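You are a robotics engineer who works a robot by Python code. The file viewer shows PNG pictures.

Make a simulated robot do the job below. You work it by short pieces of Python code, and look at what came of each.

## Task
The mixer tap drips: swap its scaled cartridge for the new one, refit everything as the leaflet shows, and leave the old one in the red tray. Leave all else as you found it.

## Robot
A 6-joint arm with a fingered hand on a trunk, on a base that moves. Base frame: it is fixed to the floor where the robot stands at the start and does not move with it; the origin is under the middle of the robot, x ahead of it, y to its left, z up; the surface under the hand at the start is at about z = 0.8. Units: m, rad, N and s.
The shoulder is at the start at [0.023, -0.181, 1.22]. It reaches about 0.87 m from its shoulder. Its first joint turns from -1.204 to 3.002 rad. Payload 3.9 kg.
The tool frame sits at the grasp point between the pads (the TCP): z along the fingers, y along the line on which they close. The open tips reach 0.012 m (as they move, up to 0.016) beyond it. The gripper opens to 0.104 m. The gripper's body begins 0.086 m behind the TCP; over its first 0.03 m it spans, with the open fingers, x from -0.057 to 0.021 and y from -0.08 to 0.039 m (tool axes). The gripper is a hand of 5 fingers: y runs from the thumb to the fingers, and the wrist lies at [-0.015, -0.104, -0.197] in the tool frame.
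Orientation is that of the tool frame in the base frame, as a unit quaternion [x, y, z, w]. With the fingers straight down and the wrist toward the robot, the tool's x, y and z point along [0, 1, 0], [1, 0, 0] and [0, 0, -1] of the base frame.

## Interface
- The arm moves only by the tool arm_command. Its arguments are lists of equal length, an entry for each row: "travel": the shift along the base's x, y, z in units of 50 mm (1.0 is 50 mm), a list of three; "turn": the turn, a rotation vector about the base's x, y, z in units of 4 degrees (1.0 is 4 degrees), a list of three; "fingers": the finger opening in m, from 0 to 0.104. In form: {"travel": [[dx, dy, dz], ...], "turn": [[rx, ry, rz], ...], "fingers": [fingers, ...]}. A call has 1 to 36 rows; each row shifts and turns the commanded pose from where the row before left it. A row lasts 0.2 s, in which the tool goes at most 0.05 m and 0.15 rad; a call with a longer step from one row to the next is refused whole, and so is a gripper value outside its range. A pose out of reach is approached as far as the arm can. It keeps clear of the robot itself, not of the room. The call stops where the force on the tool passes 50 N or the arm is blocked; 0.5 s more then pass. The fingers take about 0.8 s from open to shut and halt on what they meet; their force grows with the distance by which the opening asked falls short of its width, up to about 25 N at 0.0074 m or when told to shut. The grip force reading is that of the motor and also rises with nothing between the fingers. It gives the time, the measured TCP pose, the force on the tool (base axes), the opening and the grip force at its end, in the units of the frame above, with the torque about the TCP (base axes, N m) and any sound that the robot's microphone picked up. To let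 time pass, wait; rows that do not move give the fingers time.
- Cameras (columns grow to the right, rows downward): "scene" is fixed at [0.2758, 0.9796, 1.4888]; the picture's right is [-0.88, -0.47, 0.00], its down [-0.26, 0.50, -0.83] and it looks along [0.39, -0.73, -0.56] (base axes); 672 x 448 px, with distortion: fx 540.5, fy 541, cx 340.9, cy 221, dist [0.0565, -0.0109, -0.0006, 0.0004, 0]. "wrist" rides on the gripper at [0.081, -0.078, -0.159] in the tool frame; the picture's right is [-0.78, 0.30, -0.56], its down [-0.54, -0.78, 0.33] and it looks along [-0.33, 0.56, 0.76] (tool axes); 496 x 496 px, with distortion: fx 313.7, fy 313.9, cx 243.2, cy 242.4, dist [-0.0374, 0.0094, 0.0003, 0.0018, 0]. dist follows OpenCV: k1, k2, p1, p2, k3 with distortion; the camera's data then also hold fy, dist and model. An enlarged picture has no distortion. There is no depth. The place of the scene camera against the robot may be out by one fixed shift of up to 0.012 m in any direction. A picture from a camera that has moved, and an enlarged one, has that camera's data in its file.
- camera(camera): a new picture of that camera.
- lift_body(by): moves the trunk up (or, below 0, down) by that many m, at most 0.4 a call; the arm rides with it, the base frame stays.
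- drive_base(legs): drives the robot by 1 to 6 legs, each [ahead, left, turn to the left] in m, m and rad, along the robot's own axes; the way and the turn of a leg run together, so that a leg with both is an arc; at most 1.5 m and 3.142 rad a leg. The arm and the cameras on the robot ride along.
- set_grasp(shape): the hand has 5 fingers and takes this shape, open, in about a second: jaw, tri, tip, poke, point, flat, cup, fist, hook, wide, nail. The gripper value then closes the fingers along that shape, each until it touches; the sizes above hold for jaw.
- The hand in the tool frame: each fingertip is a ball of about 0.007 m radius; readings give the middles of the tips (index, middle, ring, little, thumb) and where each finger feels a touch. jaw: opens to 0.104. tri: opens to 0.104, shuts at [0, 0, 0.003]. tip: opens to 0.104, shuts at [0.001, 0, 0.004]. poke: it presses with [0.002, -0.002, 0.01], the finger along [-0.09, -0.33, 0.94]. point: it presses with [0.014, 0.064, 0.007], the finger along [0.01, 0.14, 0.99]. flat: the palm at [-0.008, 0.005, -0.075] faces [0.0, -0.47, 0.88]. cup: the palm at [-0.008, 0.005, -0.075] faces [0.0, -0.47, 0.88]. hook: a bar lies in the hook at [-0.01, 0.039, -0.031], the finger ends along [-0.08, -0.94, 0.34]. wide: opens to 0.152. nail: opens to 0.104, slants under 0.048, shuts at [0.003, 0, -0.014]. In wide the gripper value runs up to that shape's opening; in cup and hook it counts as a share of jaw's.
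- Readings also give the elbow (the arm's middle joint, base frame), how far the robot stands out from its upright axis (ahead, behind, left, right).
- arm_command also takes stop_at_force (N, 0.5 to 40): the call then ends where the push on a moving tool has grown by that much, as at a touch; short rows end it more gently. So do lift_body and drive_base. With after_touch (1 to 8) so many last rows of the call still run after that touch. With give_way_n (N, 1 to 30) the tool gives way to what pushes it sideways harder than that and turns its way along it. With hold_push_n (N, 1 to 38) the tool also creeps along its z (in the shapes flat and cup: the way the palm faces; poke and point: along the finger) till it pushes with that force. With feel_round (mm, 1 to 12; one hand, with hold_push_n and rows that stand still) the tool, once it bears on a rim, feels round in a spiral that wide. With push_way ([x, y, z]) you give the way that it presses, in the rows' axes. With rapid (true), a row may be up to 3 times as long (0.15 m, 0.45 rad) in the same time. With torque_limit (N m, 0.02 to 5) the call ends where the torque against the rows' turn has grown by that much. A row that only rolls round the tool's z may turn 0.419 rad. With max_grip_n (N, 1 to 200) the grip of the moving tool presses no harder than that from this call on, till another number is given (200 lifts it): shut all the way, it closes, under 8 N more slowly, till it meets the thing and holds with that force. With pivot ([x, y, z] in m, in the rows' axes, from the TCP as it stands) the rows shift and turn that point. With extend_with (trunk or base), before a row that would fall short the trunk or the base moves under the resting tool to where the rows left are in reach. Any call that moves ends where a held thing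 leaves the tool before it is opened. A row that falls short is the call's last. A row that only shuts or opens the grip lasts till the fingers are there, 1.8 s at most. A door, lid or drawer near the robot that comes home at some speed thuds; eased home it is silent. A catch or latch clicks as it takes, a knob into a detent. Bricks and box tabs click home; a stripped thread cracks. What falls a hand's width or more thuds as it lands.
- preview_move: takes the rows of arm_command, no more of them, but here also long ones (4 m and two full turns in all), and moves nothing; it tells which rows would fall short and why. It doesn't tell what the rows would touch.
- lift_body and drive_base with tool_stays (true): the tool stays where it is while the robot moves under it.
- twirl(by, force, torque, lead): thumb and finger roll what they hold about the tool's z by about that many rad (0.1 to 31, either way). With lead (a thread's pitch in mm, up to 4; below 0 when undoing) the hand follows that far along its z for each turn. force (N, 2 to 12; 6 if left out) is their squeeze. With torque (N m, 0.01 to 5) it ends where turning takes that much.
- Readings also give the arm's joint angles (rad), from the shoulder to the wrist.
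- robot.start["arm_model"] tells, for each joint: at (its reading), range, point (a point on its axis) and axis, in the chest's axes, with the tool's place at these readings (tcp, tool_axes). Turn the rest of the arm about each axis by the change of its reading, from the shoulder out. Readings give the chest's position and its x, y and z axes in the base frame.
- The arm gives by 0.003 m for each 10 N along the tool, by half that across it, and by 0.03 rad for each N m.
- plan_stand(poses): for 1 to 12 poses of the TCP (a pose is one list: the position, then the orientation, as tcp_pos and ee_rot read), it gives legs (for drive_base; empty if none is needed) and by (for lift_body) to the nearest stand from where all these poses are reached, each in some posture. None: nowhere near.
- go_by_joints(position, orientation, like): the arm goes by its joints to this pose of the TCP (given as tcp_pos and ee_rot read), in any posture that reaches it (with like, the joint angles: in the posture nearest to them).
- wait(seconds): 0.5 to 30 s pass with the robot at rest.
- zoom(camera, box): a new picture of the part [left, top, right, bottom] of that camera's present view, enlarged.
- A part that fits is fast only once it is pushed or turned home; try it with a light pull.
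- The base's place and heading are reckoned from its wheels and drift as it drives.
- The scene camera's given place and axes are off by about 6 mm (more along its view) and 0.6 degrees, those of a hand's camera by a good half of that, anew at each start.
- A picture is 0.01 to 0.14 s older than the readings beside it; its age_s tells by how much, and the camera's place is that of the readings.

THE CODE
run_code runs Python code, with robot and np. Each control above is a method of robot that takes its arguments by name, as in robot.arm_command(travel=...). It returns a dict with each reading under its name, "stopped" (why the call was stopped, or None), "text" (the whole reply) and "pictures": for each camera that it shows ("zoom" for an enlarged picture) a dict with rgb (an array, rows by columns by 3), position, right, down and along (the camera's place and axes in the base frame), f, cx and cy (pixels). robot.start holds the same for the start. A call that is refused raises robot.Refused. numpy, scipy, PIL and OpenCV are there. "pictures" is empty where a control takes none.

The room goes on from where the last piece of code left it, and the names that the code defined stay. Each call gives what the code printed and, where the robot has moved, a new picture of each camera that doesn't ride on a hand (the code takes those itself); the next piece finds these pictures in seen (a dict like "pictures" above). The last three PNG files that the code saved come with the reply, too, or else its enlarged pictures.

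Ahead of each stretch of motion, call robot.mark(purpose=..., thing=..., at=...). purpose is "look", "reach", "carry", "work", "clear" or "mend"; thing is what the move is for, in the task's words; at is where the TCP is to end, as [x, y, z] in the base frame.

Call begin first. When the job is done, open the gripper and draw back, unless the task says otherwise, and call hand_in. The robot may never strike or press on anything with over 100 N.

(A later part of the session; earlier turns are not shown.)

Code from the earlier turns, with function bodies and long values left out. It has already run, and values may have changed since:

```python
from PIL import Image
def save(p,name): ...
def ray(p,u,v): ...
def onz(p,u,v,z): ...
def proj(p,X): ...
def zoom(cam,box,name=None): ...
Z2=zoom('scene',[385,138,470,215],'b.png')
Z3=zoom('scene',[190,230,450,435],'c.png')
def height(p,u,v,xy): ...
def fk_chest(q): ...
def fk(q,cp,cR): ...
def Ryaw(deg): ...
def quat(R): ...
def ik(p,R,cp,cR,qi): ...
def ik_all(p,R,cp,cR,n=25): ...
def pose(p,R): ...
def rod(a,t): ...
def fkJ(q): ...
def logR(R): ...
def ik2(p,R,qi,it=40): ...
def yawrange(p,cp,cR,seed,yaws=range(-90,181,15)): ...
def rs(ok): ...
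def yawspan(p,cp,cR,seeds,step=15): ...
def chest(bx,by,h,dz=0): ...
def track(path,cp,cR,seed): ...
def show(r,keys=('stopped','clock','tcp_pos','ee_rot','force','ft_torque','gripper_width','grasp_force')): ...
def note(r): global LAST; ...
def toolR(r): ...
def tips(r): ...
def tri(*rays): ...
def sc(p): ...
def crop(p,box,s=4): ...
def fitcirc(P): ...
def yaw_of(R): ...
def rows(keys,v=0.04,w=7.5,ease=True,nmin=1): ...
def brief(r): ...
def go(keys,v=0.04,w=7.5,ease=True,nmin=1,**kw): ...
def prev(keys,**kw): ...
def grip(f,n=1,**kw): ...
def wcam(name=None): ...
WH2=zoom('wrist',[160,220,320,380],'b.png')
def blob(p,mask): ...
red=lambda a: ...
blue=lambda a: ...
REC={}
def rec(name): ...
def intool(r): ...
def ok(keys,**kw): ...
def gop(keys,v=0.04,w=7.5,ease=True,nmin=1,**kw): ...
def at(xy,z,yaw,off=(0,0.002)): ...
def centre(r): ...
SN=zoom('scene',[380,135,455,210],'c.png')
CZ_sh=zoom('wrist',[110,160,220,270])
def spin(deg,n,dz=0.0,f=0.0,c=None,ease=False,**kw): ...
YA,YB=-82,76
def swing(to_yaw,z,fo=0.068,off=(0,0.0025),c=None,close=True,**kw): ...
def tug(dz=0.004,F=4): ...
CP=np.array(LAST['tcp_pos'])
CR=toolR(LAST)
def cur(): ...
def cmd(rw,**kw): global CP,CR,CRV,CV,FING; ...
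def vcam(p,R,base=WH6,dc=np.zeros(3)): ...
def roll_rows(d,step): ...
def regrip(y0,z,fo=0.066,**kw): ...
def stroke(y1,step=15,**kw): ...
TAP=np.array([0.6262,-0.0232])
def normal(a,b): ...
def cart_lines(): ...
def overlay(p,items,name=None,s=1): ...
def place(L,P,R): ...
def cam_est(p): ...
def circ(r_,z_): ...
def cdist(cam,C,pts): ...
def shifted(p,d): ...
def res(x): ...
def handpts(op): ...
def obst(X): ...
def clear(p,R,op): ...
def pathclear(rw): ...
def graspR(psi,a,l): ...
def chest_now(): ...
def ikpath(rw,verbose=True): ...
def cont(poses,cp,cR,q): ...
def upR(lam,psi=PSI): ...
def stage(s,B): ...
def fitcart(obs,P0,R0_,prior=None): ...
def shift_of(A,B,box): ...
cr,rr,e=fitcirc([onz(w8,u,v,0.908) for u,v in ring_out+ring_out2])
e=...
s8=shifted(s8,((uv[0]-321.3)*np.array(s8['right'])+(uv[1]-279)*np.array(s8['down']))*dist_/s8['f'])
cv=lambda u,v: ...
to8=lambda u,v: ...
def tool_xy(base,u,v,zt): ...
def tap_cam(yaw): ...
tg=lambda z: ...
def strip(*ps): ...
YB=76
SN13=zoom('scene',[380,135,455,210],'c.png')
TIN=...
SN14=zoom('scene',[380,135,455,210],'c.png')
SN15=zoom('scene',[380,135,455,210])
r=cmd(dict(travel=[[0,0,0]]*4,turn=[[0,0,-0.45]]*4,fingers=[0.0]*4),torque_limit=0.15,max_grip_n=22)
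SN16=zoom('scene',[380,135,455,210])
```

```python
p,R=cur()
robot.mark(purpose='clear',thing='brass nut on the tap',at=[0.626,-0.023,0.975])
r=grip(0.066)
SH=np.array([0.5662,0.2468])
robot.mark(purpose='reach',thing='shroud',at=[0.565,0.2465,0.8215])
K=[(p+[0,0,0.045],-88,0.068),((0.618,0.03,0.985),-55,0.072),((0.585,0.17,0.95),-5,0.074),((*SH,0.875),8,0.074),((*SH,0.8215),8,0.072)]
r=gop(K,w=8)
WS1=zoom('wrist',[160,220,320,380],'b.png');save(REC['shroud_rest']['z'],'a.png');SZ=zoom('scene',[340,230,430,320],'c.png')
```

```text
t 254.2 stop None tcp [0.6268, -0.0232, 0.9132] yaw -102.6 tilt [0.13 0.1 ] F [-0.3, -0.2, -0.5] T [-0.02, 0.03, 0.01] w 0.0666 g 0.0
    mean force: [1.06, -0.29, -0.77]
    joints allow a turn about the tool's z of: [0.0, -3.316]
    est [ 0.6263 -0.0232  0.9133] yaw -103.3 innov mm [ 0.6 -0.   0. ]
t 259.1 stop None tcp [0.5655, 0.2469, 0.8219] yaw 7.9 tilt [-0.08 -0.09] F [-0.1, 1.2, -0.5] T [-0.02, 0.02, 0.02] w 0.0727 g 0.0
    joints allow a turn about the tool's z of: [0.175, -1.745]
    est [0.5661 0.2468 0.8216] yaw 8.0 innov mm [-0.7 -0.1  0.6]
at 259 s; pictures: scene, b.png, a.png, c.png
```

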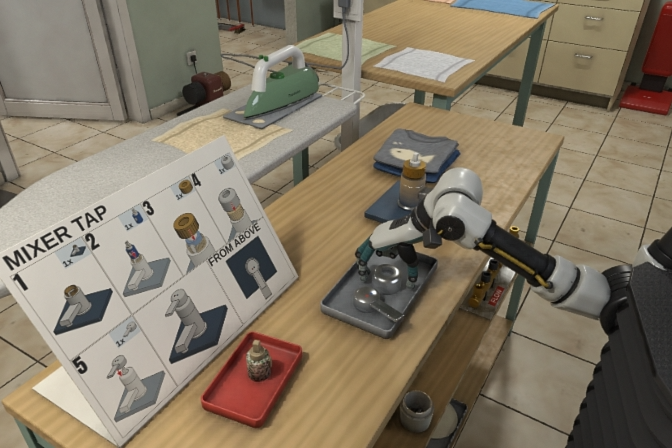

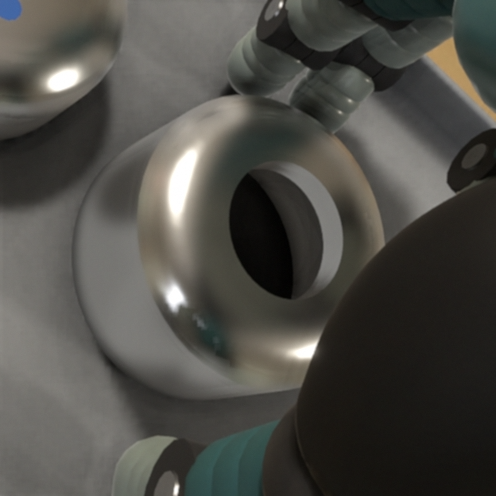

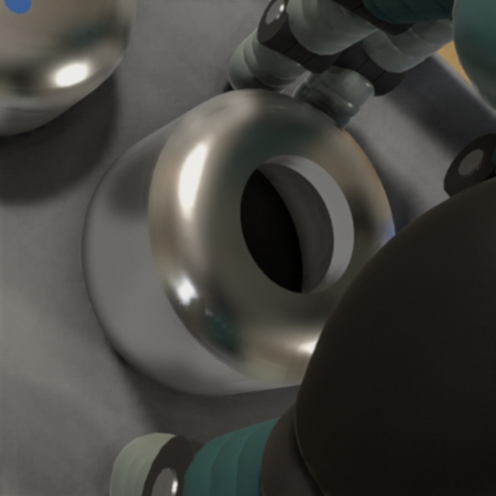

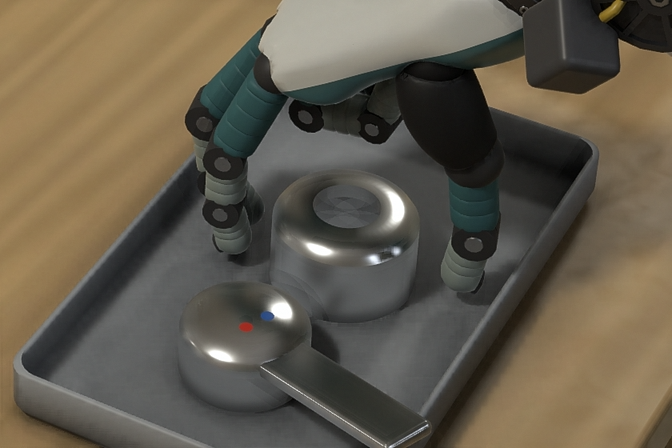

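```python
r=grip(0.0,n=3,max_grip_n=18);print(centre(r))
WS2=zoom('wrist',[160,220,320,380],'a.png')
c_,rad=intool(r);p,R=cur();YS=42
offS=np.array([0.0,c_[1]])
tg=lambda z:at(TAP,z,YS,offS)
robot.mark(purpose='carry',thing='shroud onto the tap',at=[float(v) for v in tg(0.911)])
r=gop([(p+[0,0,0.045],8,0),((0.58,0.18,0.94),16,0),((0.617,0.02,0.987),38,0),(tg(0.978),YS,0),(tg(0.944),YS,0)],v=0.035)
print(centre(r))
WS3=zoom('wrist',[160,220,320,380],'b.png');SN17=zoom('scene',[388,135,444,190],'c.png')
```

```text
t 261.3 stop None tcp [0.5653, 0.2469, 0.8218] yaw 7.9 tilt [-0.08 -0.09] F [0.8, -0.6, 0.1] T [0.0, 0.03, 0.01] w 0.0451 g 17.9
    mean force: [0.03, -0.22, 0.05]
    touch: [[0.0086, 0.0257, 0.0032], [-0.0082, 0.0246, 0.0044], -, -, [-0.0004, -0.0277, 0.0026]]
    joints allow a turn about the tool's z of: [0.175, -1.745]
    est [0.5659 0.2468 0.8216] yaw 8.0 innov mm [-0.9  0.2  0.2]
(array([0.5645, 0.2485, 0.8188]), array([ 0.0016, -0.0006]), np.float64(0.0315))
t 264.6 stop None tcp [0.626, -0.0211, 0.9445] yaw 41.7 tilt [-0.26 -0.01] F [0.6, -0.1, 0.1] T [0.02, 0.02, -0.03] w 0.0447 g 17.8
    touch: [[0.0082, 0.0261, 0.004], [-0.0084, 0.0245, 0.0036], -, -, [-0.0009, -0.0279, 0.0029]]
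    joints allow a turn about the tool's z of: [2.269, -0.873]
    est [ 0.6265 -0.0226  0.9441] yaw 42.0 innov mm [-0.7  1.7  0.5]
(array([ 0.6246, -0.0202,  0.9415]), array([ 0.0016, -0.0004]), np.float64(0.0314))
at 265 s; pictures: scene, a.png, b.png, c.png
```

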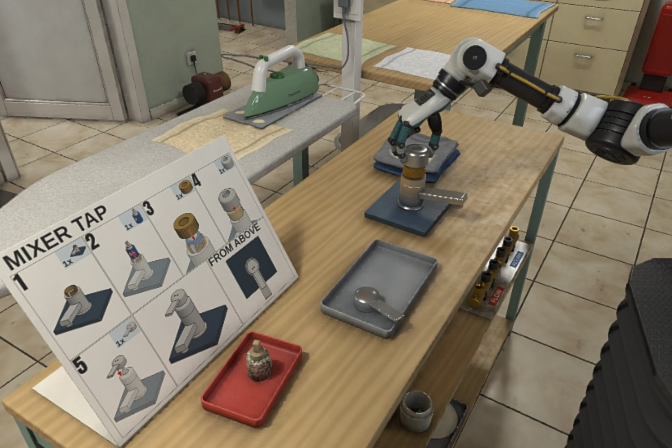

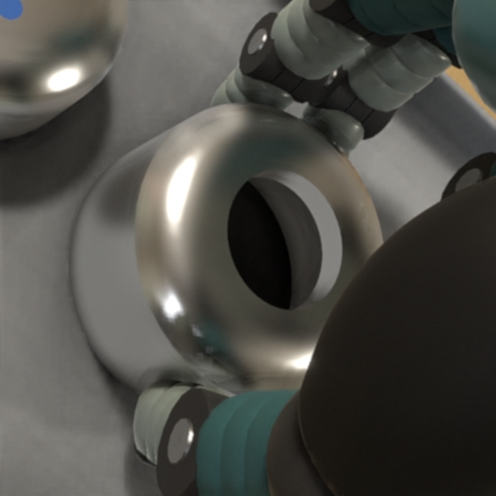

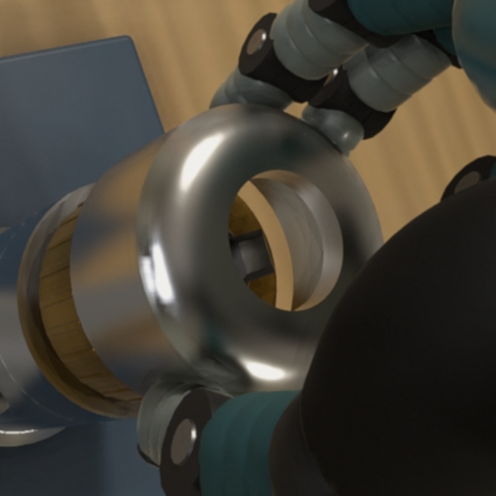

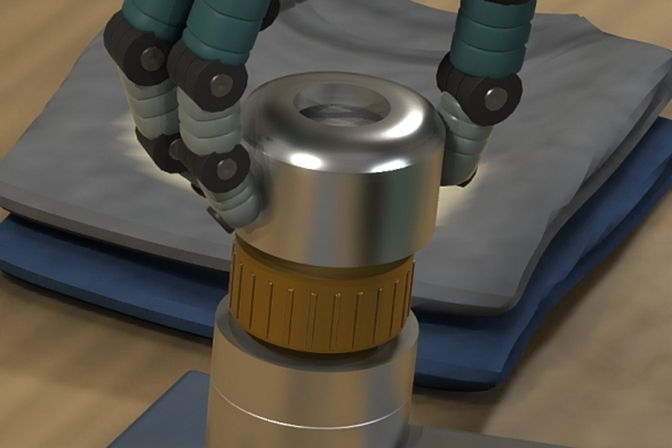

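```python
w3=cam_est(WS3)
# shroud: bottom rim and top hole
zb=CP[2]-0.0157
for dz_ in (-0.001,0,0.001):
    print('bottom',fitcirc([onz(w3,u,v,zb+dz_) for u,v in [(97,181),(80,212),(70,260),(77,310),(100,360),(135,393)]])[:2])
print('hole',fitcirc([onz(w3,u,v,zb+0.0345) for u,v in [(275,170),(245,182),(229,225),(236,270),(262,302),(295,311),(330,292),(343,250),(332,207),(305,178)]])[:2])
print('stem',onz(w3,253,256,0.9475),'body',fitcirc([onz(w3,u,v,0.8955) for u,v in [(80,189),(45,215),(22,260),(19,305),(33,355),(65,395),(120,418)]])[:2])
for n,uv,z_ in [('hole',(342,104),zb+0.0345),('bottom',(333.5,222),zb),('nut',(322.5,252),0.92),('body',(316.5,328),0.8955)]: print(n,height(s8,*uv,cr), onz(s8,*uv,z_))
crop(SN17,(200,50,470,400),3).save('a.png')
```

```text
bottom (array([ 0.6241, -0.0223]), np.float64(0.02866685464857885))
bottom (array([ 0.6235, -0.0223]), np.float64(0.028505132877512315))
bottom (array([ 0.6229, -0.0222]), np.float64(0.028343411106480552))
hole (array([ 0.6224, -0.0222]), np.float64(0.012972252545443127))
stem [ 0.6248 -0.0234  0.9475] body (array([ 0.6247, -0.0226]), np.float64(0.027808218917402348))
hole [ 0.6224 -0.0252  0.9605] [ 0.6208 -0.0206  0.9629]
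bottom [ 0.622  -0.0253  0.9255] [ 0.6202 -0.0202  0.9284]
nut [ 0.6241 -0.0246  0.9162] [ 0.6217 -0.0179  0.92  ]
body [ 0.6239 -0.0246  0.8929] [ 0.6224 -0.0201  0.8955]
at 265 s; pictures: a.png
```

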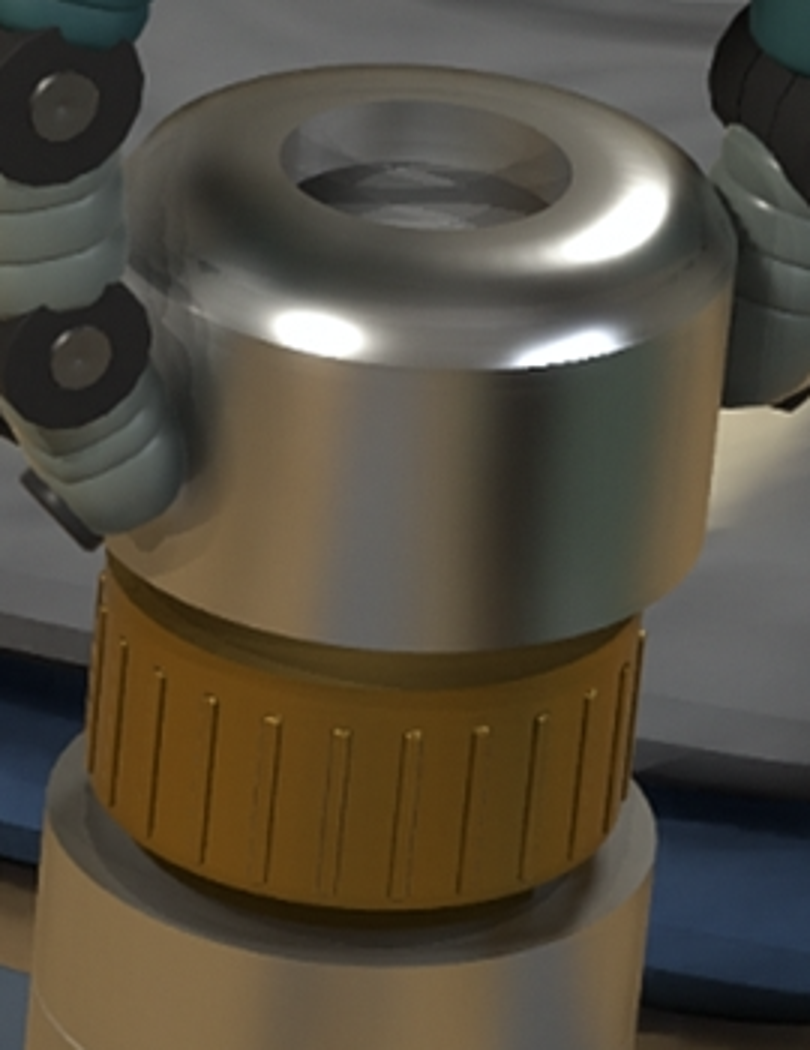

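```python
p,R=cur();t_=p+[0.0018,-0.0003,0]
r=gop([(t_+[0,0,-0.004],YS,0),((t_[0],t_[1],0.905),YS,0)],v=0.004,ease=False,stop_at_force=4)
print(centre(r))
WS4=zoom('wrist',[160,220,320,380],'b.png');SN18=zoom('scene',[385,138,470,215],'c.png')
```

```text
t 267.2 stop stopped in row 10: the force on the tool changed by as much as was asked; the commanded pose now lies on the row's line, as far along as the tool got tcp [0.6284, -0.0232, 0.9128] yaw 41.6 tilt [-0.3  -0.12] F [-1.6, 0.4, 0.2] T [-0.04, 0.04, -0.11] w 0.0447 g 17.3
    touch: [[0.008, 0.0263, 0.004], [-0.0061, 0.0257, 0.0041], -, -, [-0.0001, -0.0279, 0.0026]]
    joints allow a turn about the tool's z of: [2.618, -0.873]
    heard: snap
    stopped in row 10: the force on the tool changed by as much as was asked; the commanded pose now lies on the row's line, as far along as the tool got
    est [ 0.6286 -0.0229  0.9127] yaw 42.0 innov mm [ 0.3 -0.4  7.7]
(array([ 0.6261, -0.0226,  0.9098]), array([ 0.0019, -0.0013]), np.float64(0.0322))
at 267 s; pictures: scene, b.png, c.png
```

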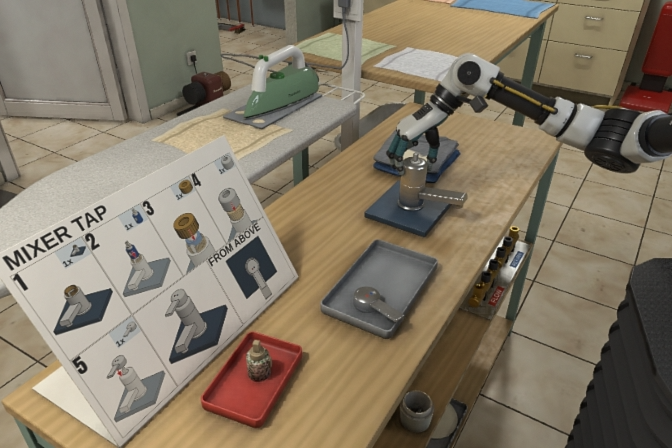

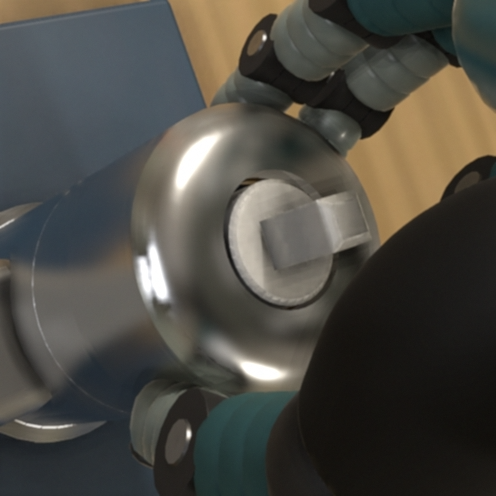

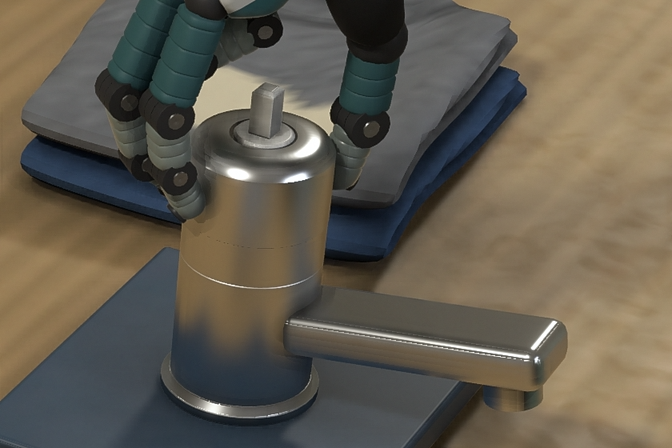

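```python
p,R=cur()
robot.mark(purpose='work',thing='shroud: press home',at=[float(v) for v in p])
r=gop([(p+[0,0,-0.005],R,0)],v=0.002,ease=False,stop_at_force=7)
robot.mark(purpose='clear',thing='shroud on the tap',at=[0.626,-0.023,0.975])
r=grip(0.074)
WS5=zoom('wrist',[160,220,320,380],'b.png');SN19=zoom('scene',[385,138,470,215],'c.png')
def dots(p):
    a=p['rgb'].astype(int)
    return blob(p,lambda a:(a[...,0]>a[...,1]*1.9)&(a[...,0]>70)&(a[...,0]>a[...,2]*1.9)&(np.abs(a[...,1]-a[...,2])<22)),blob(p,lambda a:(a[...,2]>a[...,0]*1.8)&(a[...,2]>45)&(a[...,2]>a[...,1]*1.35))
cz=vcam((0.5646,0.2471,0.8195),Ryaw(7.9),CZ_sh);rd,bl=dots(CZ_sh);print(rd,bl)
Xr,Xb=onz(cz,*rd,0.8335),onz(cz,*bl,0.8335);print(Xr,Xb,np.linalg.norm(Xr-Xb),normal(Xr,Xb))
wl=REC['lever_rest'];cl=vcam(wl['r']['tcp_pos'],toolR(wl['r']),wl['z']);rd,bl=dots(wl['z']);Xr,Xb=onz(cl,*rd,0.8335),onz(cl,*bl,0.8335);print(rd,bl,Xr,Xb,normal(Xr,Xb))
ws=REC['lever_seat'];print('seat',dots(ws['z']))
Image.fromarray(np.hstack([ws['z']['rgb'],wl['z']['rgb']])).save('a.png')
```

```text
t 268.7 stop stopped in row 3: the force on the tool changed by as much as was asked; the commanded pose now lies on the row's line, as far along as the tool got tcp [0.6284, -0.023, 0.9126] yaw 41.6 tilt [-0.2  -0.16] F [-2.4, 0.5, 2.2] T [-0.02, 0.04, -0.06] w 0.0447 g 18.2
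    touch: [[0.0077, 0.0266, 0.0038], [-0.0071, 0.0249, 0.0039], -, -, [-0.0002, -0.029, 0.0024]]
    joints allow a turn about the tool's z of: [2.618, -0.873]
    stopped in row 3: the force on the tool changed by as much as was asked; the commanded pose now lies on the row's line, as far along as the tool got
    est [ 0.6287 -0.0229  0.9119] yaw 41.9 innov mm [ 0.1 -0.2  4.2]
t 270.0 stop None tcp [0.6284, -0.0237, 0.9111] yaw 41.7 tilt [-0.26 -0.01] F [0.6, 0.0, 0.3] T [0.01, -0.02, 0.01] w 0.0768 g 0.1
    mean force: [-0.63, 0.29, 0.97]
    joints allow a turn about the tool's z of: [2.618, -0.873]
    est [ 0.6285 -0.0231  0.9114] yaw 41.9 innov mm [-0.4 -0.8 -0.9]
[206.9583 204.5694] [248.0841 277.1446]
[0.5703 0.3225 0.8335] [0.5661 0.3134 0.8335] 0.010016471753867561 155.40582608901664
[283.285  224.1425] [286.3045 277.2336] [0.5702 0.3207 0.8335] [0.5662 0.3114 0.8335] 156.02880894911004
seat (array([261.5181, 202.8394]), array([266.1164, 256.8765]))
at 270 s; pictures: scene, b.png, c.png, a.png
```

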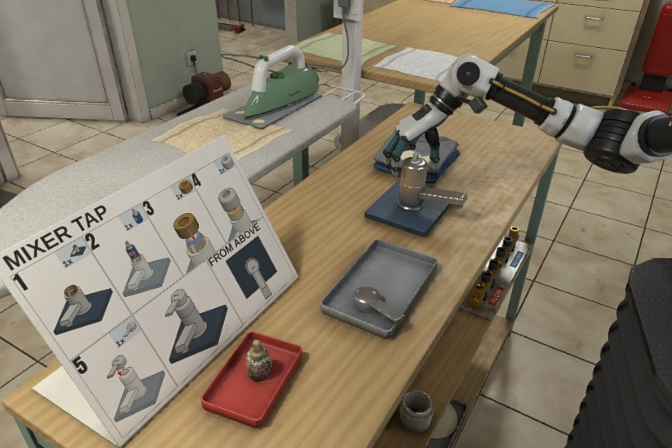

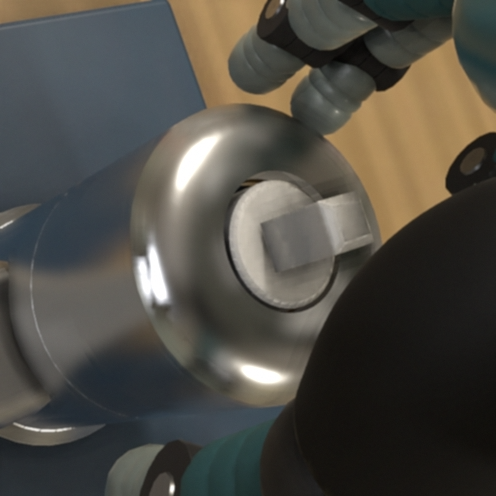

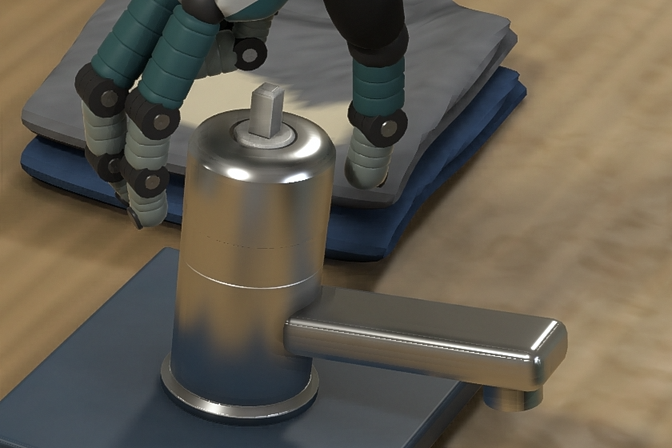

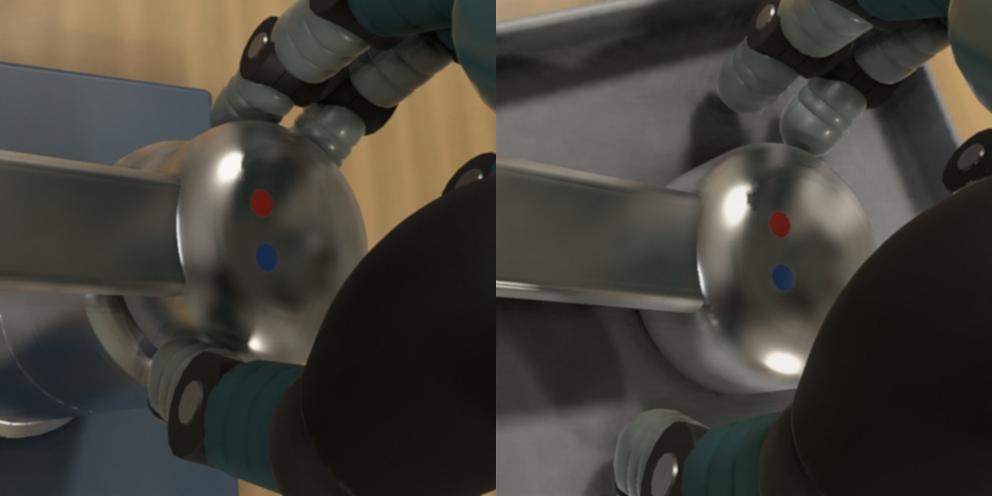

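```python
p,R=cur();LV=np.array([0.5757,0.3137]);YL=40
robot.mark(purpose='reach',thing='lever',at=[0.5757,0.3137,0.8205])
K=[(p+[0,0,0.05],42,0.074),((0.618,0.04,0.98),42,0.072),((0.585,0.24,0.92),41,0.068),((*LV,0.86),YL,0.066),((*LV,0.8208),YL,0.064)]
r=gop(K)
WL1=zoom('wrist',[160,220,320,380],'b.png');WLf=wcam('a.png');print(dots(WL1))
```

```text
t 273.3 stop None tcp [0.5771, 0.3136, 0.8195] yaw 40.2 tilt [0.26 0.01] F [0.0, 0.8, -0.6] T [0.05, -0.06, 0.01] w 0.0629 g 0.1
    joints allow a turn about the tool's z of: [0.175, -1.396]
    est [0.5761 0.3137 0.8204] yaw 40.0 innov mm [ 1.4 -0.2 -1.1]
(array([245.9051, 217.4744]), array([248.9635, 271.4088]))
at 273 s; pictures: scene, b.png, a.png
```

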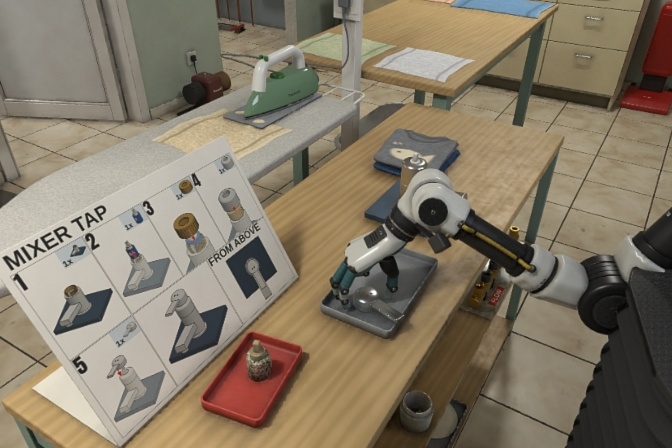

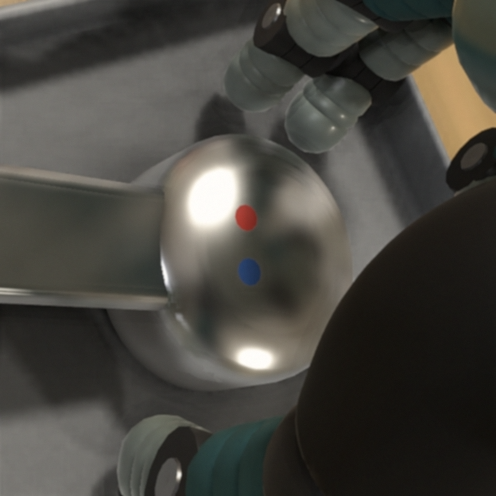

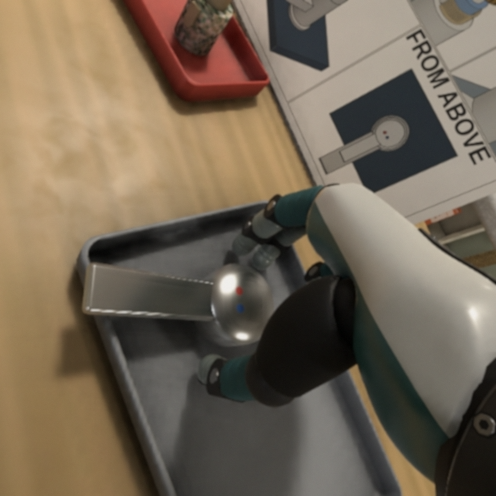

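```python
a=tool_xy(WL1,247.4,244.4,-0.0128);b=tool_xy(WL1,263.8,229.9,-0.0145);print(a,b)
hub=np.array([-0.0004,0.003])+(a-b)[:2];print('hub in tool',hub)
d=CR@np.array([hub[0],hub[1]+0.0003,0]);print(d)
r=cmd(dict(travel=[(d/0.05).tolist()]+[[0,0,0]]*3,turn=[[0,0,0]]*4,fingers=[0.055,0.0,0.0,0.0]),max_grip_n=17);print(centre(r),r['fingertips'])
WL2=zoom('wrist',[160,220,320,380],'b.png');print(dots(WL2));WL2f=zoom('wrist',[70,200,300,400],'a.png')
```

```text
[ 0.0073 -0.005  -0.0128] [ 0.0059 -0.0015 -0.0145]
hub in tool [ 0.001  -0.0004]
[-0.0007  0.0007 -0.    ]
t 275.6 stop None tcp [0.5759, 0.3142, 0.8209] yaw 40.2 tilt [0.26 0.01] F [-0.1, 0.4, -0.1] T [0.02, 0.02, -0.01] w 0.0398 g 17.1
    mean force: [0.14, 0.1, -0.01]
    touch: [[0.0078, 0.0223, 0.0044], [-0.008, 0.0232, 0.0037], -, -, [0.0002, -0.0234, 0.0028]]
    joints allow a turn about the tool's z of: [0.175, -1.396]
    est [0.5755 0.3143 0.8205] yaw 40.0 innov mm [ 0.5 -0.2  0.5]
(array([0.5766, 0.3143, 0.8179]), array([-0.0003,  0.0006]), np.float64(0.0285)) [[0.0086, 0.0276, 0.0034], [-0.0076, 0.0281, 0.0045], [-0.0251, -0.0071, -0.0634], [-0.0364, -0.0068, -0.0694], [-0.0001, -0.0279, 0.003]]
(array([250.5481, 220.1952]), array([254.5899, 273.8304]))
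at 276 s; pictures: scene, b.png, a.png
```

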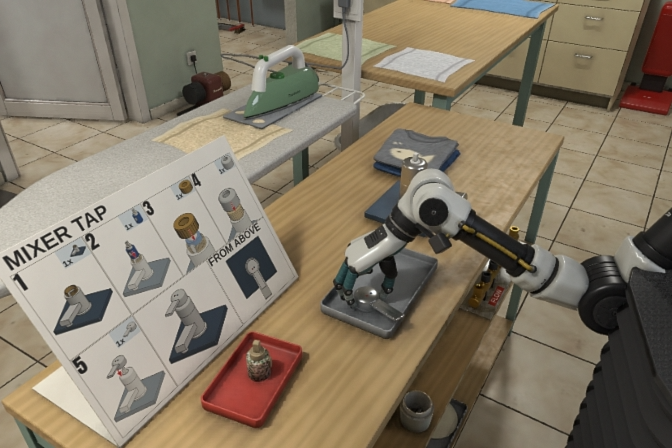

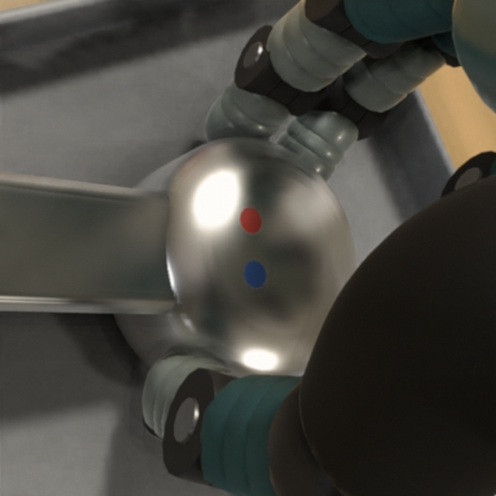

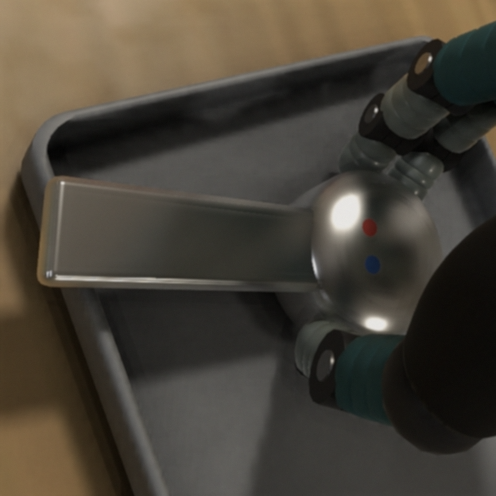

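```python
p,R=cur();YT=60.5
tg=lambda z:at(TAP+[0.0003,0],z,YT,(-0.0005,0.0))
robot.mark(purpose='carry',thing='lever onto the stem',at=[float(v) for v in tg(0.946)])
r=gop([(p+[0,-0.001,0.04],41,0),((0.59,0.23,0.93),46,0),((0.62,0.03,0.985),58,0),(tg(0.98),YT,0),(tg(0.967),YT,0)],v=0.035)
print(centre(r))
WL3=zoom('wrist',[160,220,320,380],'b.png');print(dots(WL3));WL3f=zoom('wrist',[0,180,300,480],'a.png');SN20=zoom('scene',[392,130,462,190],'c.png')
```

```text
t 279.2 stop None tcp [0.6266, -0.0241, 0.9676] yaw 60.2 tilt [-0.06 -0.22] F [0.0, 0.7, -0.6] T [-0.03, -0.05, 0.01] w 0.0398 g 16.8
    touch: [[0.0077, 0.0224, 0.0043], [-0.0087, 0.0238, 0.0037], -, -, [0.0001, -0.0222, 0.0028]]
    joints allow a turn about the tool's z of: [2.618, -0.349]
    est [ 0.6262 -0.0231  0.9672] yaw 60.5 innov mm [ 0.5 -1.3  0.8]
(array([ 0.628 , -0.0253,  0.9646]), array([-0.0019, -0.0003]), np.float64(0.0285))
(array([247.5333, 219.492 ]), array([251.3303, 273.2633]))
at 279 s; pictures: scene, b.png, a.png, c.png
```

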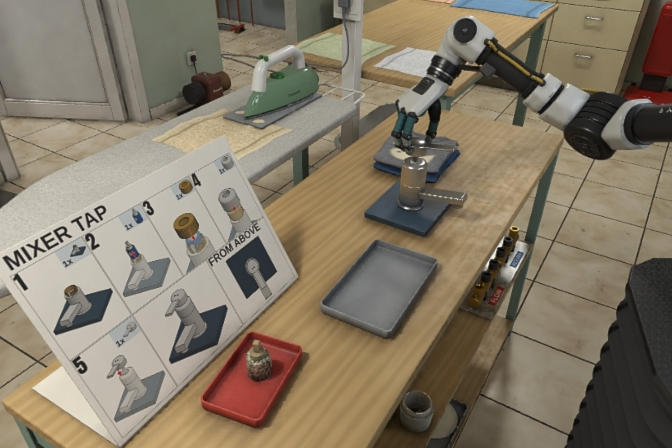

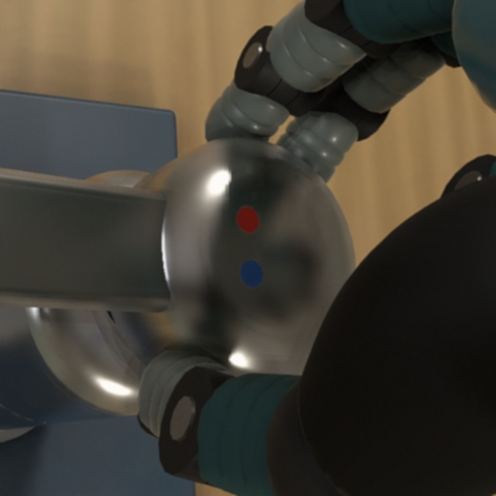

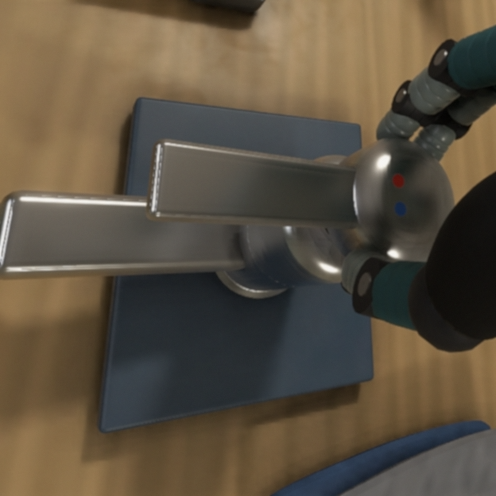

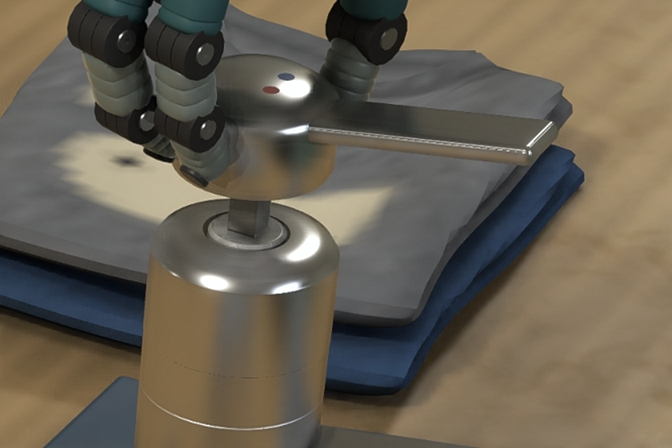

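```python
Image.fromarray(np.hstack([np.array(crop(WH2,(0,120,300,440),2)),np.array(crop(WL3,(0,120,300,440),2))])).save('a.png')
print(dots(Z2) , dots(SN20))
wO=vcam((0.6241,-0.0242,0.9425),Ryaw(60.1),WH2);wC=cam_est(WL3)
def dmid(p): a,b=dots(p);return (a+b)/2
sO,sC=sc(Z2),sc(SN20)
X0,e=tri(ray(wO,*dmid(WH2)),ray(sO,284.5,67.75));print('orig dots',X0,e)
X1,e=tri(ray(wC,*dmid(WL3)),ray(sC,278.5,83.5));print('now dots',X1,e,X1-X0)
print('corner',onz(wO,213,88,0.8145),onz(wC,174,110,0.8145))
wF=cam_est(WL3f)
tip=(onz(wF,160,141,X1[2]+0.005)+onz(wF,147,217,X1[2]+0.005))/2;root=(onz(wF,356,168,X1[2]-0.007)+onz(wF,357,227,X1[2]-0.007))/2
print('lever dir',np.degrees(np.arctan2(*(tip-root)[1::-1]))%360,'plate dir',np.degrees(np.arctan2(*(onz(wF,136,97,0.8145)-onz(wF,361,124,0.8145))[1::-1]))%360,np.degrees(np.arctan2(*(onz(wF,99,432,0.8145)-onz(wF,373,378,0.8145))[1::-1]))%360)
w5=vcam((0.6285,-0.0231,0.9114),Ryaw(41.9),WS5)
print('stem dir',normal(onz(w5,261,222,0.9272),onz(w5,276,271,0.9272)),onz(w5,351,221,0.9475),fitcirc([onz(w5,u,v,0.93) for u,v in [(270,170),(238,186),(224,230),(235,275),(262,303),(295,311),(328,292)]])[:2])
```

```text
Traceback (most recent call last):
  File "code92", line 3, in <module>
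    print(dots(Z2) , dots(SN20))
                     ~~~~^^^^^^
  File "code88", line 10, in dots
    return blob(p,lambda a:(a[...,0]>a[...,1]*1.9)&(a[...,0]>70)&(a[...,0]>a[...,2]*1.9)&(np.abs(a[...,1]-a[...,2])<22)),blob(p,lambda a:(a[...,2]>a[...,0]*1.8)&(a[...,2]>45)&(a[...,2]>a[...,1]*1.35))
           ~~~~^^^^^^^^^^^^^^^^^^^^^^^^^^^^^^^^^^^^^^^^^^^^^^^^^^^^^^^^^^^^^^^^^^^^^^^^^^^^^^^^^^^^^^^^^^^^^^^^^^^^^^^^^
  File "code18", line 3, in blob
    m=mask(p['rgb'].astype(int));n,lab,st,ce=cv2.connectedComponentsWithStats(m.astype(np.uint8));k=1+np.argmax(st[1:,4]);return ce[k]
                                                                                                      ~~~~~~~~~^^^^^^^^^^
ValueError: attempt to get argmax of an empty sequence
at 279 s; pictures: a.png
```

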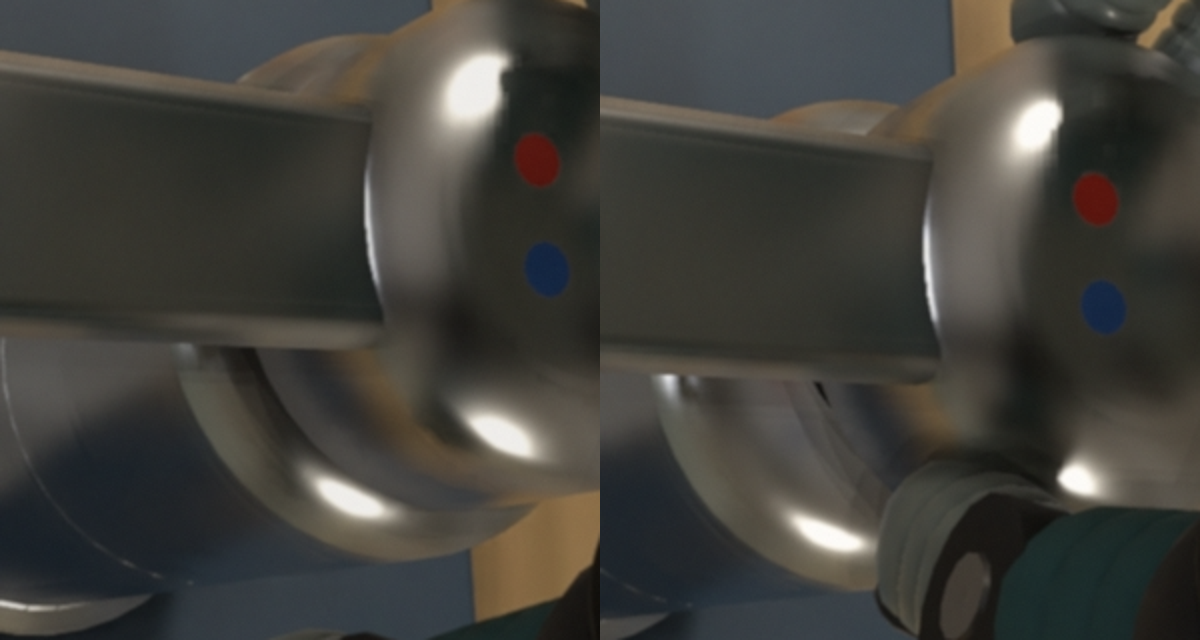

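```python
wO=vcam((0.6241,-0.0242,0.9425),Ryaw(60.1),WH2);wC=cam_est(WL3)
def dmid(p): a,b=dots(p);return (a+b)/2
fO=fitcirc([onz(wO,u/2,120+v/2,0.923) for u,v in [(178,350),(187,400),(215,460),(270,520),(335,552),(400,561),(470,545),(290,47),(350,35)]]);print('shroud then',fO[:2])
fC=fitcirc([onz(wC,(u-600)/2,120+v/2,0.923) for u,v in [(654,378),(662,425),(690,485),(740,545),(805,581),(865,591),(790,111),(845,100)]]);print('shroud now',fC[:2])
wC2=shifted(wC,np.r_[fO[0]-fC[0],0])
sO,sC=sc(Z2),sc(SN20)
X0,e=tri(ray(wO,*dmid(WH2)),ray(sO,284.5,67.75));print('orig dots',X0,e)
X1,e=tri(ray(wC2,*dmid(WL3)),ray(sC,278.5,83.5));print('now dots',X1,e,X1-X0)
print('wrist only',[onz(wC2,*dmid(WL3),X0[2]+dz_)-onz(wO,*dmid(WH2),X0[2]) for dz_ in (0.021,0.022,0.023)])
print('scene only',[onz(sC,278.5,83.5,X0[2]+dz_)-onz(sO,284.5,67.75,X0[2]) for dz_ in (0.021,0.022,0.023)])
print('corner',onz(wO,213,88,0.8145),onz(wC,174,110,0.8145))
wF=cam_est(WL3f)
tip=(onz(wF,160,141,X1[2]+0.005)+onz(wF,147,217,X1[2]+0.005))/2;root=(onz(wF,356,168,X1[2]-0.007)+onz(wF,357,227,X1[2]-0.007))/2
print('lever dir',np.degrees(np.arctan2(*(tip-root)[1::-1]))%360,'plate dir',np.degrees(np.arctan2(*(onz(wF,136,97,0.8145)-onz(wF,361,124,0.8145))[1::-1]))%360,np.degrees(np.arctan2(*(onz(wF,99,432,0.8145)-onz(wF,373,378,0.8145))[1::-1]))%360)
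w5=vcam((0.6285,-0.0231,0.9114),Ryaw(41.9),WS5)
print('stem dir',normal(onz(w5,261,222,0.9272),onz(w5,276,271,0.9272)),onz(w5,351,221,0.9475),fitcirc([onz(w5,u,v,0.93) for u,v in [(270,170),(238,186),(224,230),(235,275),(262,303),(295,311),(328,292)]])[:2])
```

```text
shroud then (array([ 0.6247, -0.0228]), np.float64(0.02829613673338524))
shroud now (array([ 0.6248, -0.0231]), np.float64(0.02846143004378336))
orig dots [ 0.6195 -0.0223  0.9581] [0.0003853749464838991, 0.00038537494648386634]
now dots [ 0.6201 -0.0234  0.9773] [0.0004000508547125143, 0.0004000508547124496] [ 0.0006 -0.0011  0.0192]
wrist only [array([-0.0007, -0.0015,  0.021 ]), array([-0.0014, -0.0016,  0.022 ]), array([-0.0021, -0.0018,  0.023 ])]
scene only [array([-0.0006,  0.0025,  0.021 ]), array([-0.0013,  0.0045,  0.022 ]), array([-0.002 ,  0.0065,  0.023 ])]
corner [0.7055 0.0595 0.8145] [0.7038 0.0599 0.8145]
lever dir 176.3373669528397 plate dir 177.2185363589157 177.1005086661965
stem dir 173.5911115513307 [ 0.6251 -0.0235  0.9475] (array([ 0.6238, -0.0225]), np.float64(0.012995988653471034))
at 279 s; pictures: none, as the robot has not moved
```

```python
p,R=cur();t_=p+[0.0001,0.0009,0]
r=gop([(t_+[0,0,-0.002],60,0),((t_[0],t_[1],0.941),60,0)],v=0.003,ease=False,stop_at_force=4)
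print(centre(r))
WL4=zoom('wrist',[160,220,320,380],'b.png');print(dots(WL4));SN21=zoom('scene',[385,138,470,215],'c.png')
```

```text
t 280.5 stop stopped in row 4: the force on the tool changed by as much as was asked; the commanded pose now lies on the row's line, as far along as the tool got tcp [0.6254, -0.0229, 0.9609] yaw 60.1 tilt [-0.2 -0.3] F [-2.2, 0.3, -1.4] T [0.01, -0.02, -0.04] w 0.0387 g 17.3
    touch: [[0.0082, 0.0218, 0.0034], [-0.0082, 0.023, 0.0039], -, -, [0.0008, -0.0242, 0.0031]]
    joints allow a turn about the tool's z of: [2.618, -0.524]
    stopped in row 4: the force on the tool changed by as much as was asked; the commanded pose now lies on the row's line, as far along as the tool got
    est [ 0.6262 -0.0223  0.9612] yaw 60.0 innov mm [-0.5 -0.7 20.3]
(array([ 0.6266, -0.0235,  0.9579]), array([-0.0013,  0.    ]), np.float64(0.028))
(array([248.1551, 221.1026]), array([250.6809, 275.156 ]))
at 281 s; pictures: scene, b.png, c.png
```

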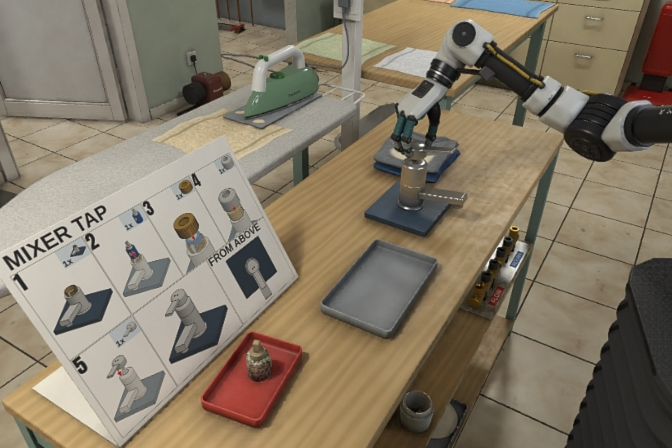

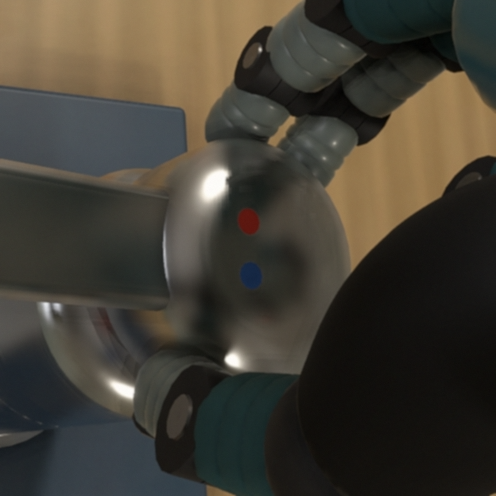

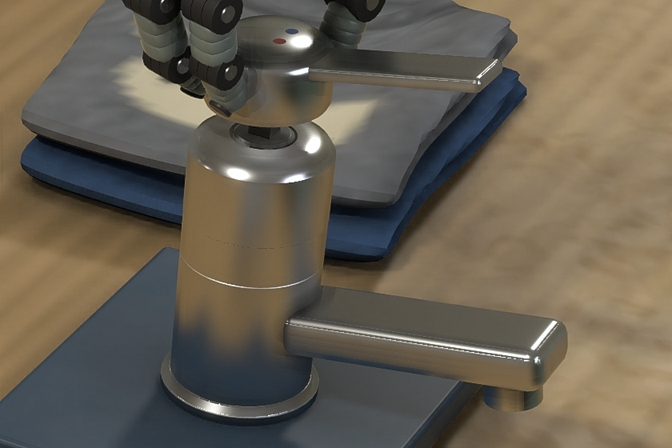

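```python
p,R=cur();t_=p+[-0.0006,0,0]
robot.mark(purpose='work',thing='lever: press home on the stem',at=[float(t_[0]),float(t_[1]),0.946])
r=gop([(t_+[0,0,-0.002],59.3,0),((t_[0],t_[1],0.940),59.3,0)],v=0.003,ease=False,stop_at_force=12)
print(centre(r))
WL5=zoom('wrist',[160,220,320,380],'b.png');print(dots(WL5));SN22=zoom('scene',[385,138,470,215],'c.png')
```

```text
t 282.9 stop stopped in row 8: the force on the tool changed by as much as was asked; the commanded pose now lies on the row's line, as far along as the tool got tcp [0.6251, -0.0227, 0.947] yaw 59.4 tilt [0.39 0.13] F [-2.7, 0.5, 3.9] T [-0.01, -0.01, -0.07] w 0.0387 g 17.5
    touch: [[0.0076, 0.0216, 0.0042], [-0.0077, 0.0232, 0.0038], -, -, [-0.0003, -0.0236, 0.0026]]
    joints allow a turn about the tool's z of: [2.618, -0.698]
    heard: snap
    stopped in row 8: the force on the tool changed by as much as was asked; the commanded pose now lies on the row's line, as far along as the tool got
    est [ 0.6256 -0.0224  0.9458] yaw 59.3 innov mm [-0.1 -0.4  5.8]
(array([ 0.6262, -0.0235,  0.944 ]), array([-0.0013, -0.0002]), np.float64(0.0282))
(array([249.5448, 222.0307]), array([252.8918, 275.8871]))
at 283 s; pictures: scene, b.png, c.png
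```

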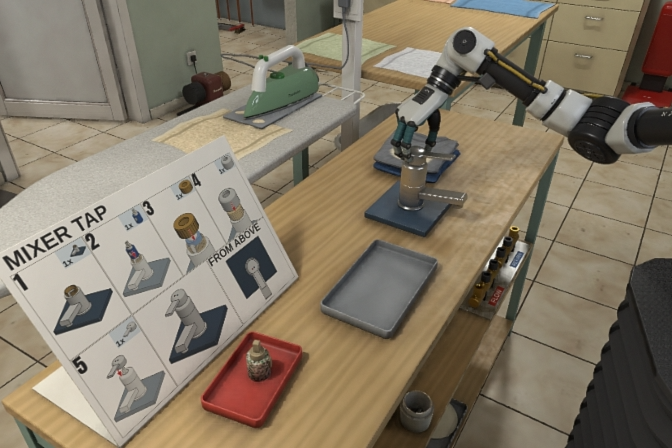

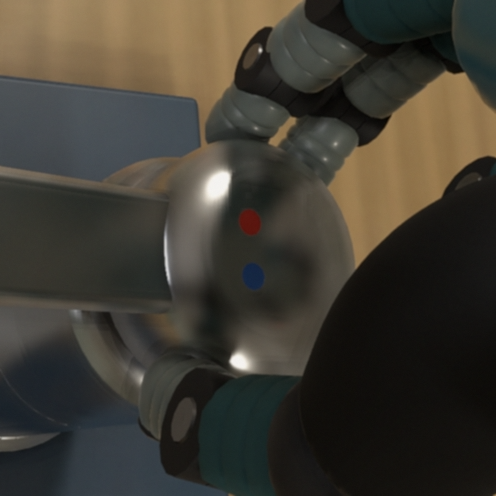

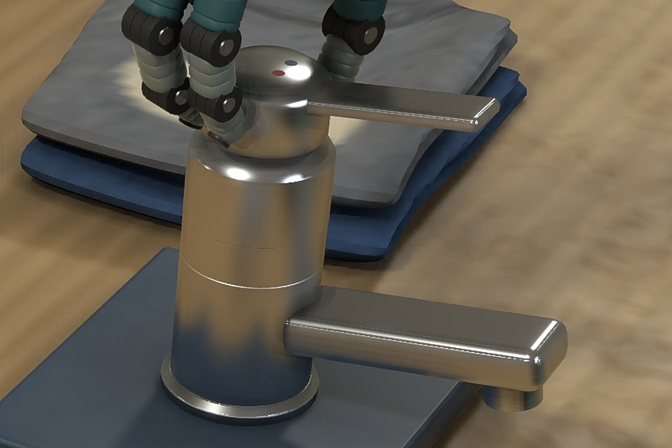

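```python
p,R=cur()
robot.mark(purpose='work',thing='lever: check with a light pull',at=[float(p[0]),float(p[1]),0.948])
r=gop([(p+[0,0,0.005],60.3,0)],v=0.001,ease=False,stop_at_force=6)
SN23=zoom('scene',[385,138,470,215],'c.png')
```

```text
t 285.0 stop stopped in row 6: the force on the tool changed by as much as was asked; the commanded pose now lies on the row's line, as far along as the tool got tcp [0.6252, -0.0229, 0.9475] yaw 60.1 tilt [0.06 0.22] F [-1.8, 1.1, -2.2] T [-0.03, -0.01, -0.07] w 0.0387 g 16.8
    touch: [[0.0084, 0.0223, 0.0038], [-0.0074, 0.023, 0.0038], -, -, [0.0001, -0.0238, 0.0038]]
    joints allow a turn about the tool's z of: [2.618, -0.524]
    stopped in row 6: the force on the tool changed by as much as was asked; the commanded pose now lies on the row's line, as far along as the tool got
    est [ 0.6256 -0.0225  0.9482] yaw 60.3 innov mm [-0.1 -0.7 -2.6]
at 285 s; pictures: scene, c.png
```

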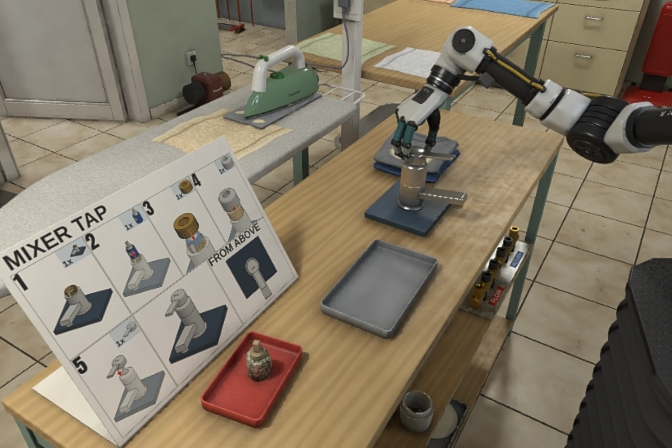

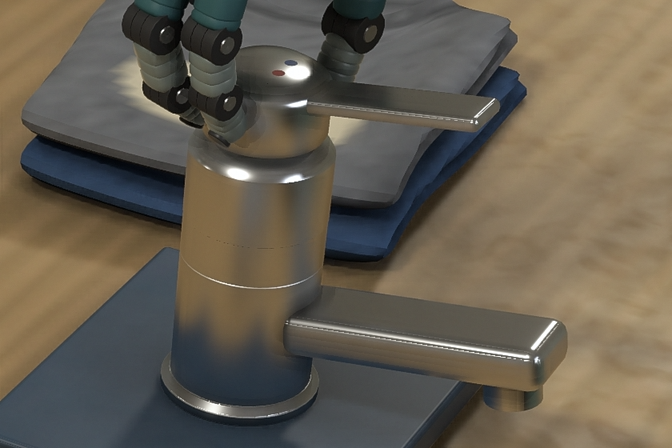

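```python
p,R=cur()
robot.mark(purpose='clear',thing='mixer tap',at=[0.57,-0.10,1.07])
r=grip(0.075,max_grip_n=200)
r=gop([(p+[0,0,0.045],58,0.085),((0.60,-0.05,1.05),45,0.1),((0.57,-0.10,1.07),35,0.104)])
E1=zoom('scene',[385,138,470,215]);E2=zoom('scene',[190,230,450,435])
Image.fromarray(np.hstack([Z2['rgb'],E1['rgb']])).save('a.png');Image.fromarray(np.hstack([Z3['rgb'],E2['rgb']])).save('b.png');wcam('c.png');
```

```text
t 286.6 stop None tcp [0.6253, -0.0228, 0.9483] yaw 60.2 tilt [0.09 0.33] F [1.0, 0.2, -0.3] T [0.01, 0.03, 0.05] w 0.0777 g 0.1
    mean force: [-0.64, 0.5, -0.87]
    joints allow a turn about the tool's z of: [2.618, -0.524]
    est [ 0.6255 -0.0225  0.9483] yaw 60.3 innov mm [-0.4 -0.4  0.2]
Traceback (most recent call last):
  File "code97", line 5, in <module>
    r=gop([(p+[0,0,0.045],58,0.085),((0.60,-0.05,1.05),45,0.1),((0.57,-0.10,1.07),35,0.104)])
  File "code23", line 4, in gop
    if s!='ok': raise RuntimeError(s)
                ^^^^^^^^^^^^^^^^^^^^^
RuntimeError: would fall short: row 6, 7 (row 6: the arm can't take that pose from this posture; short by 0.008 m and 0.017 rad; another posture of the arm reaches
at 287 s; pictures: scene
```

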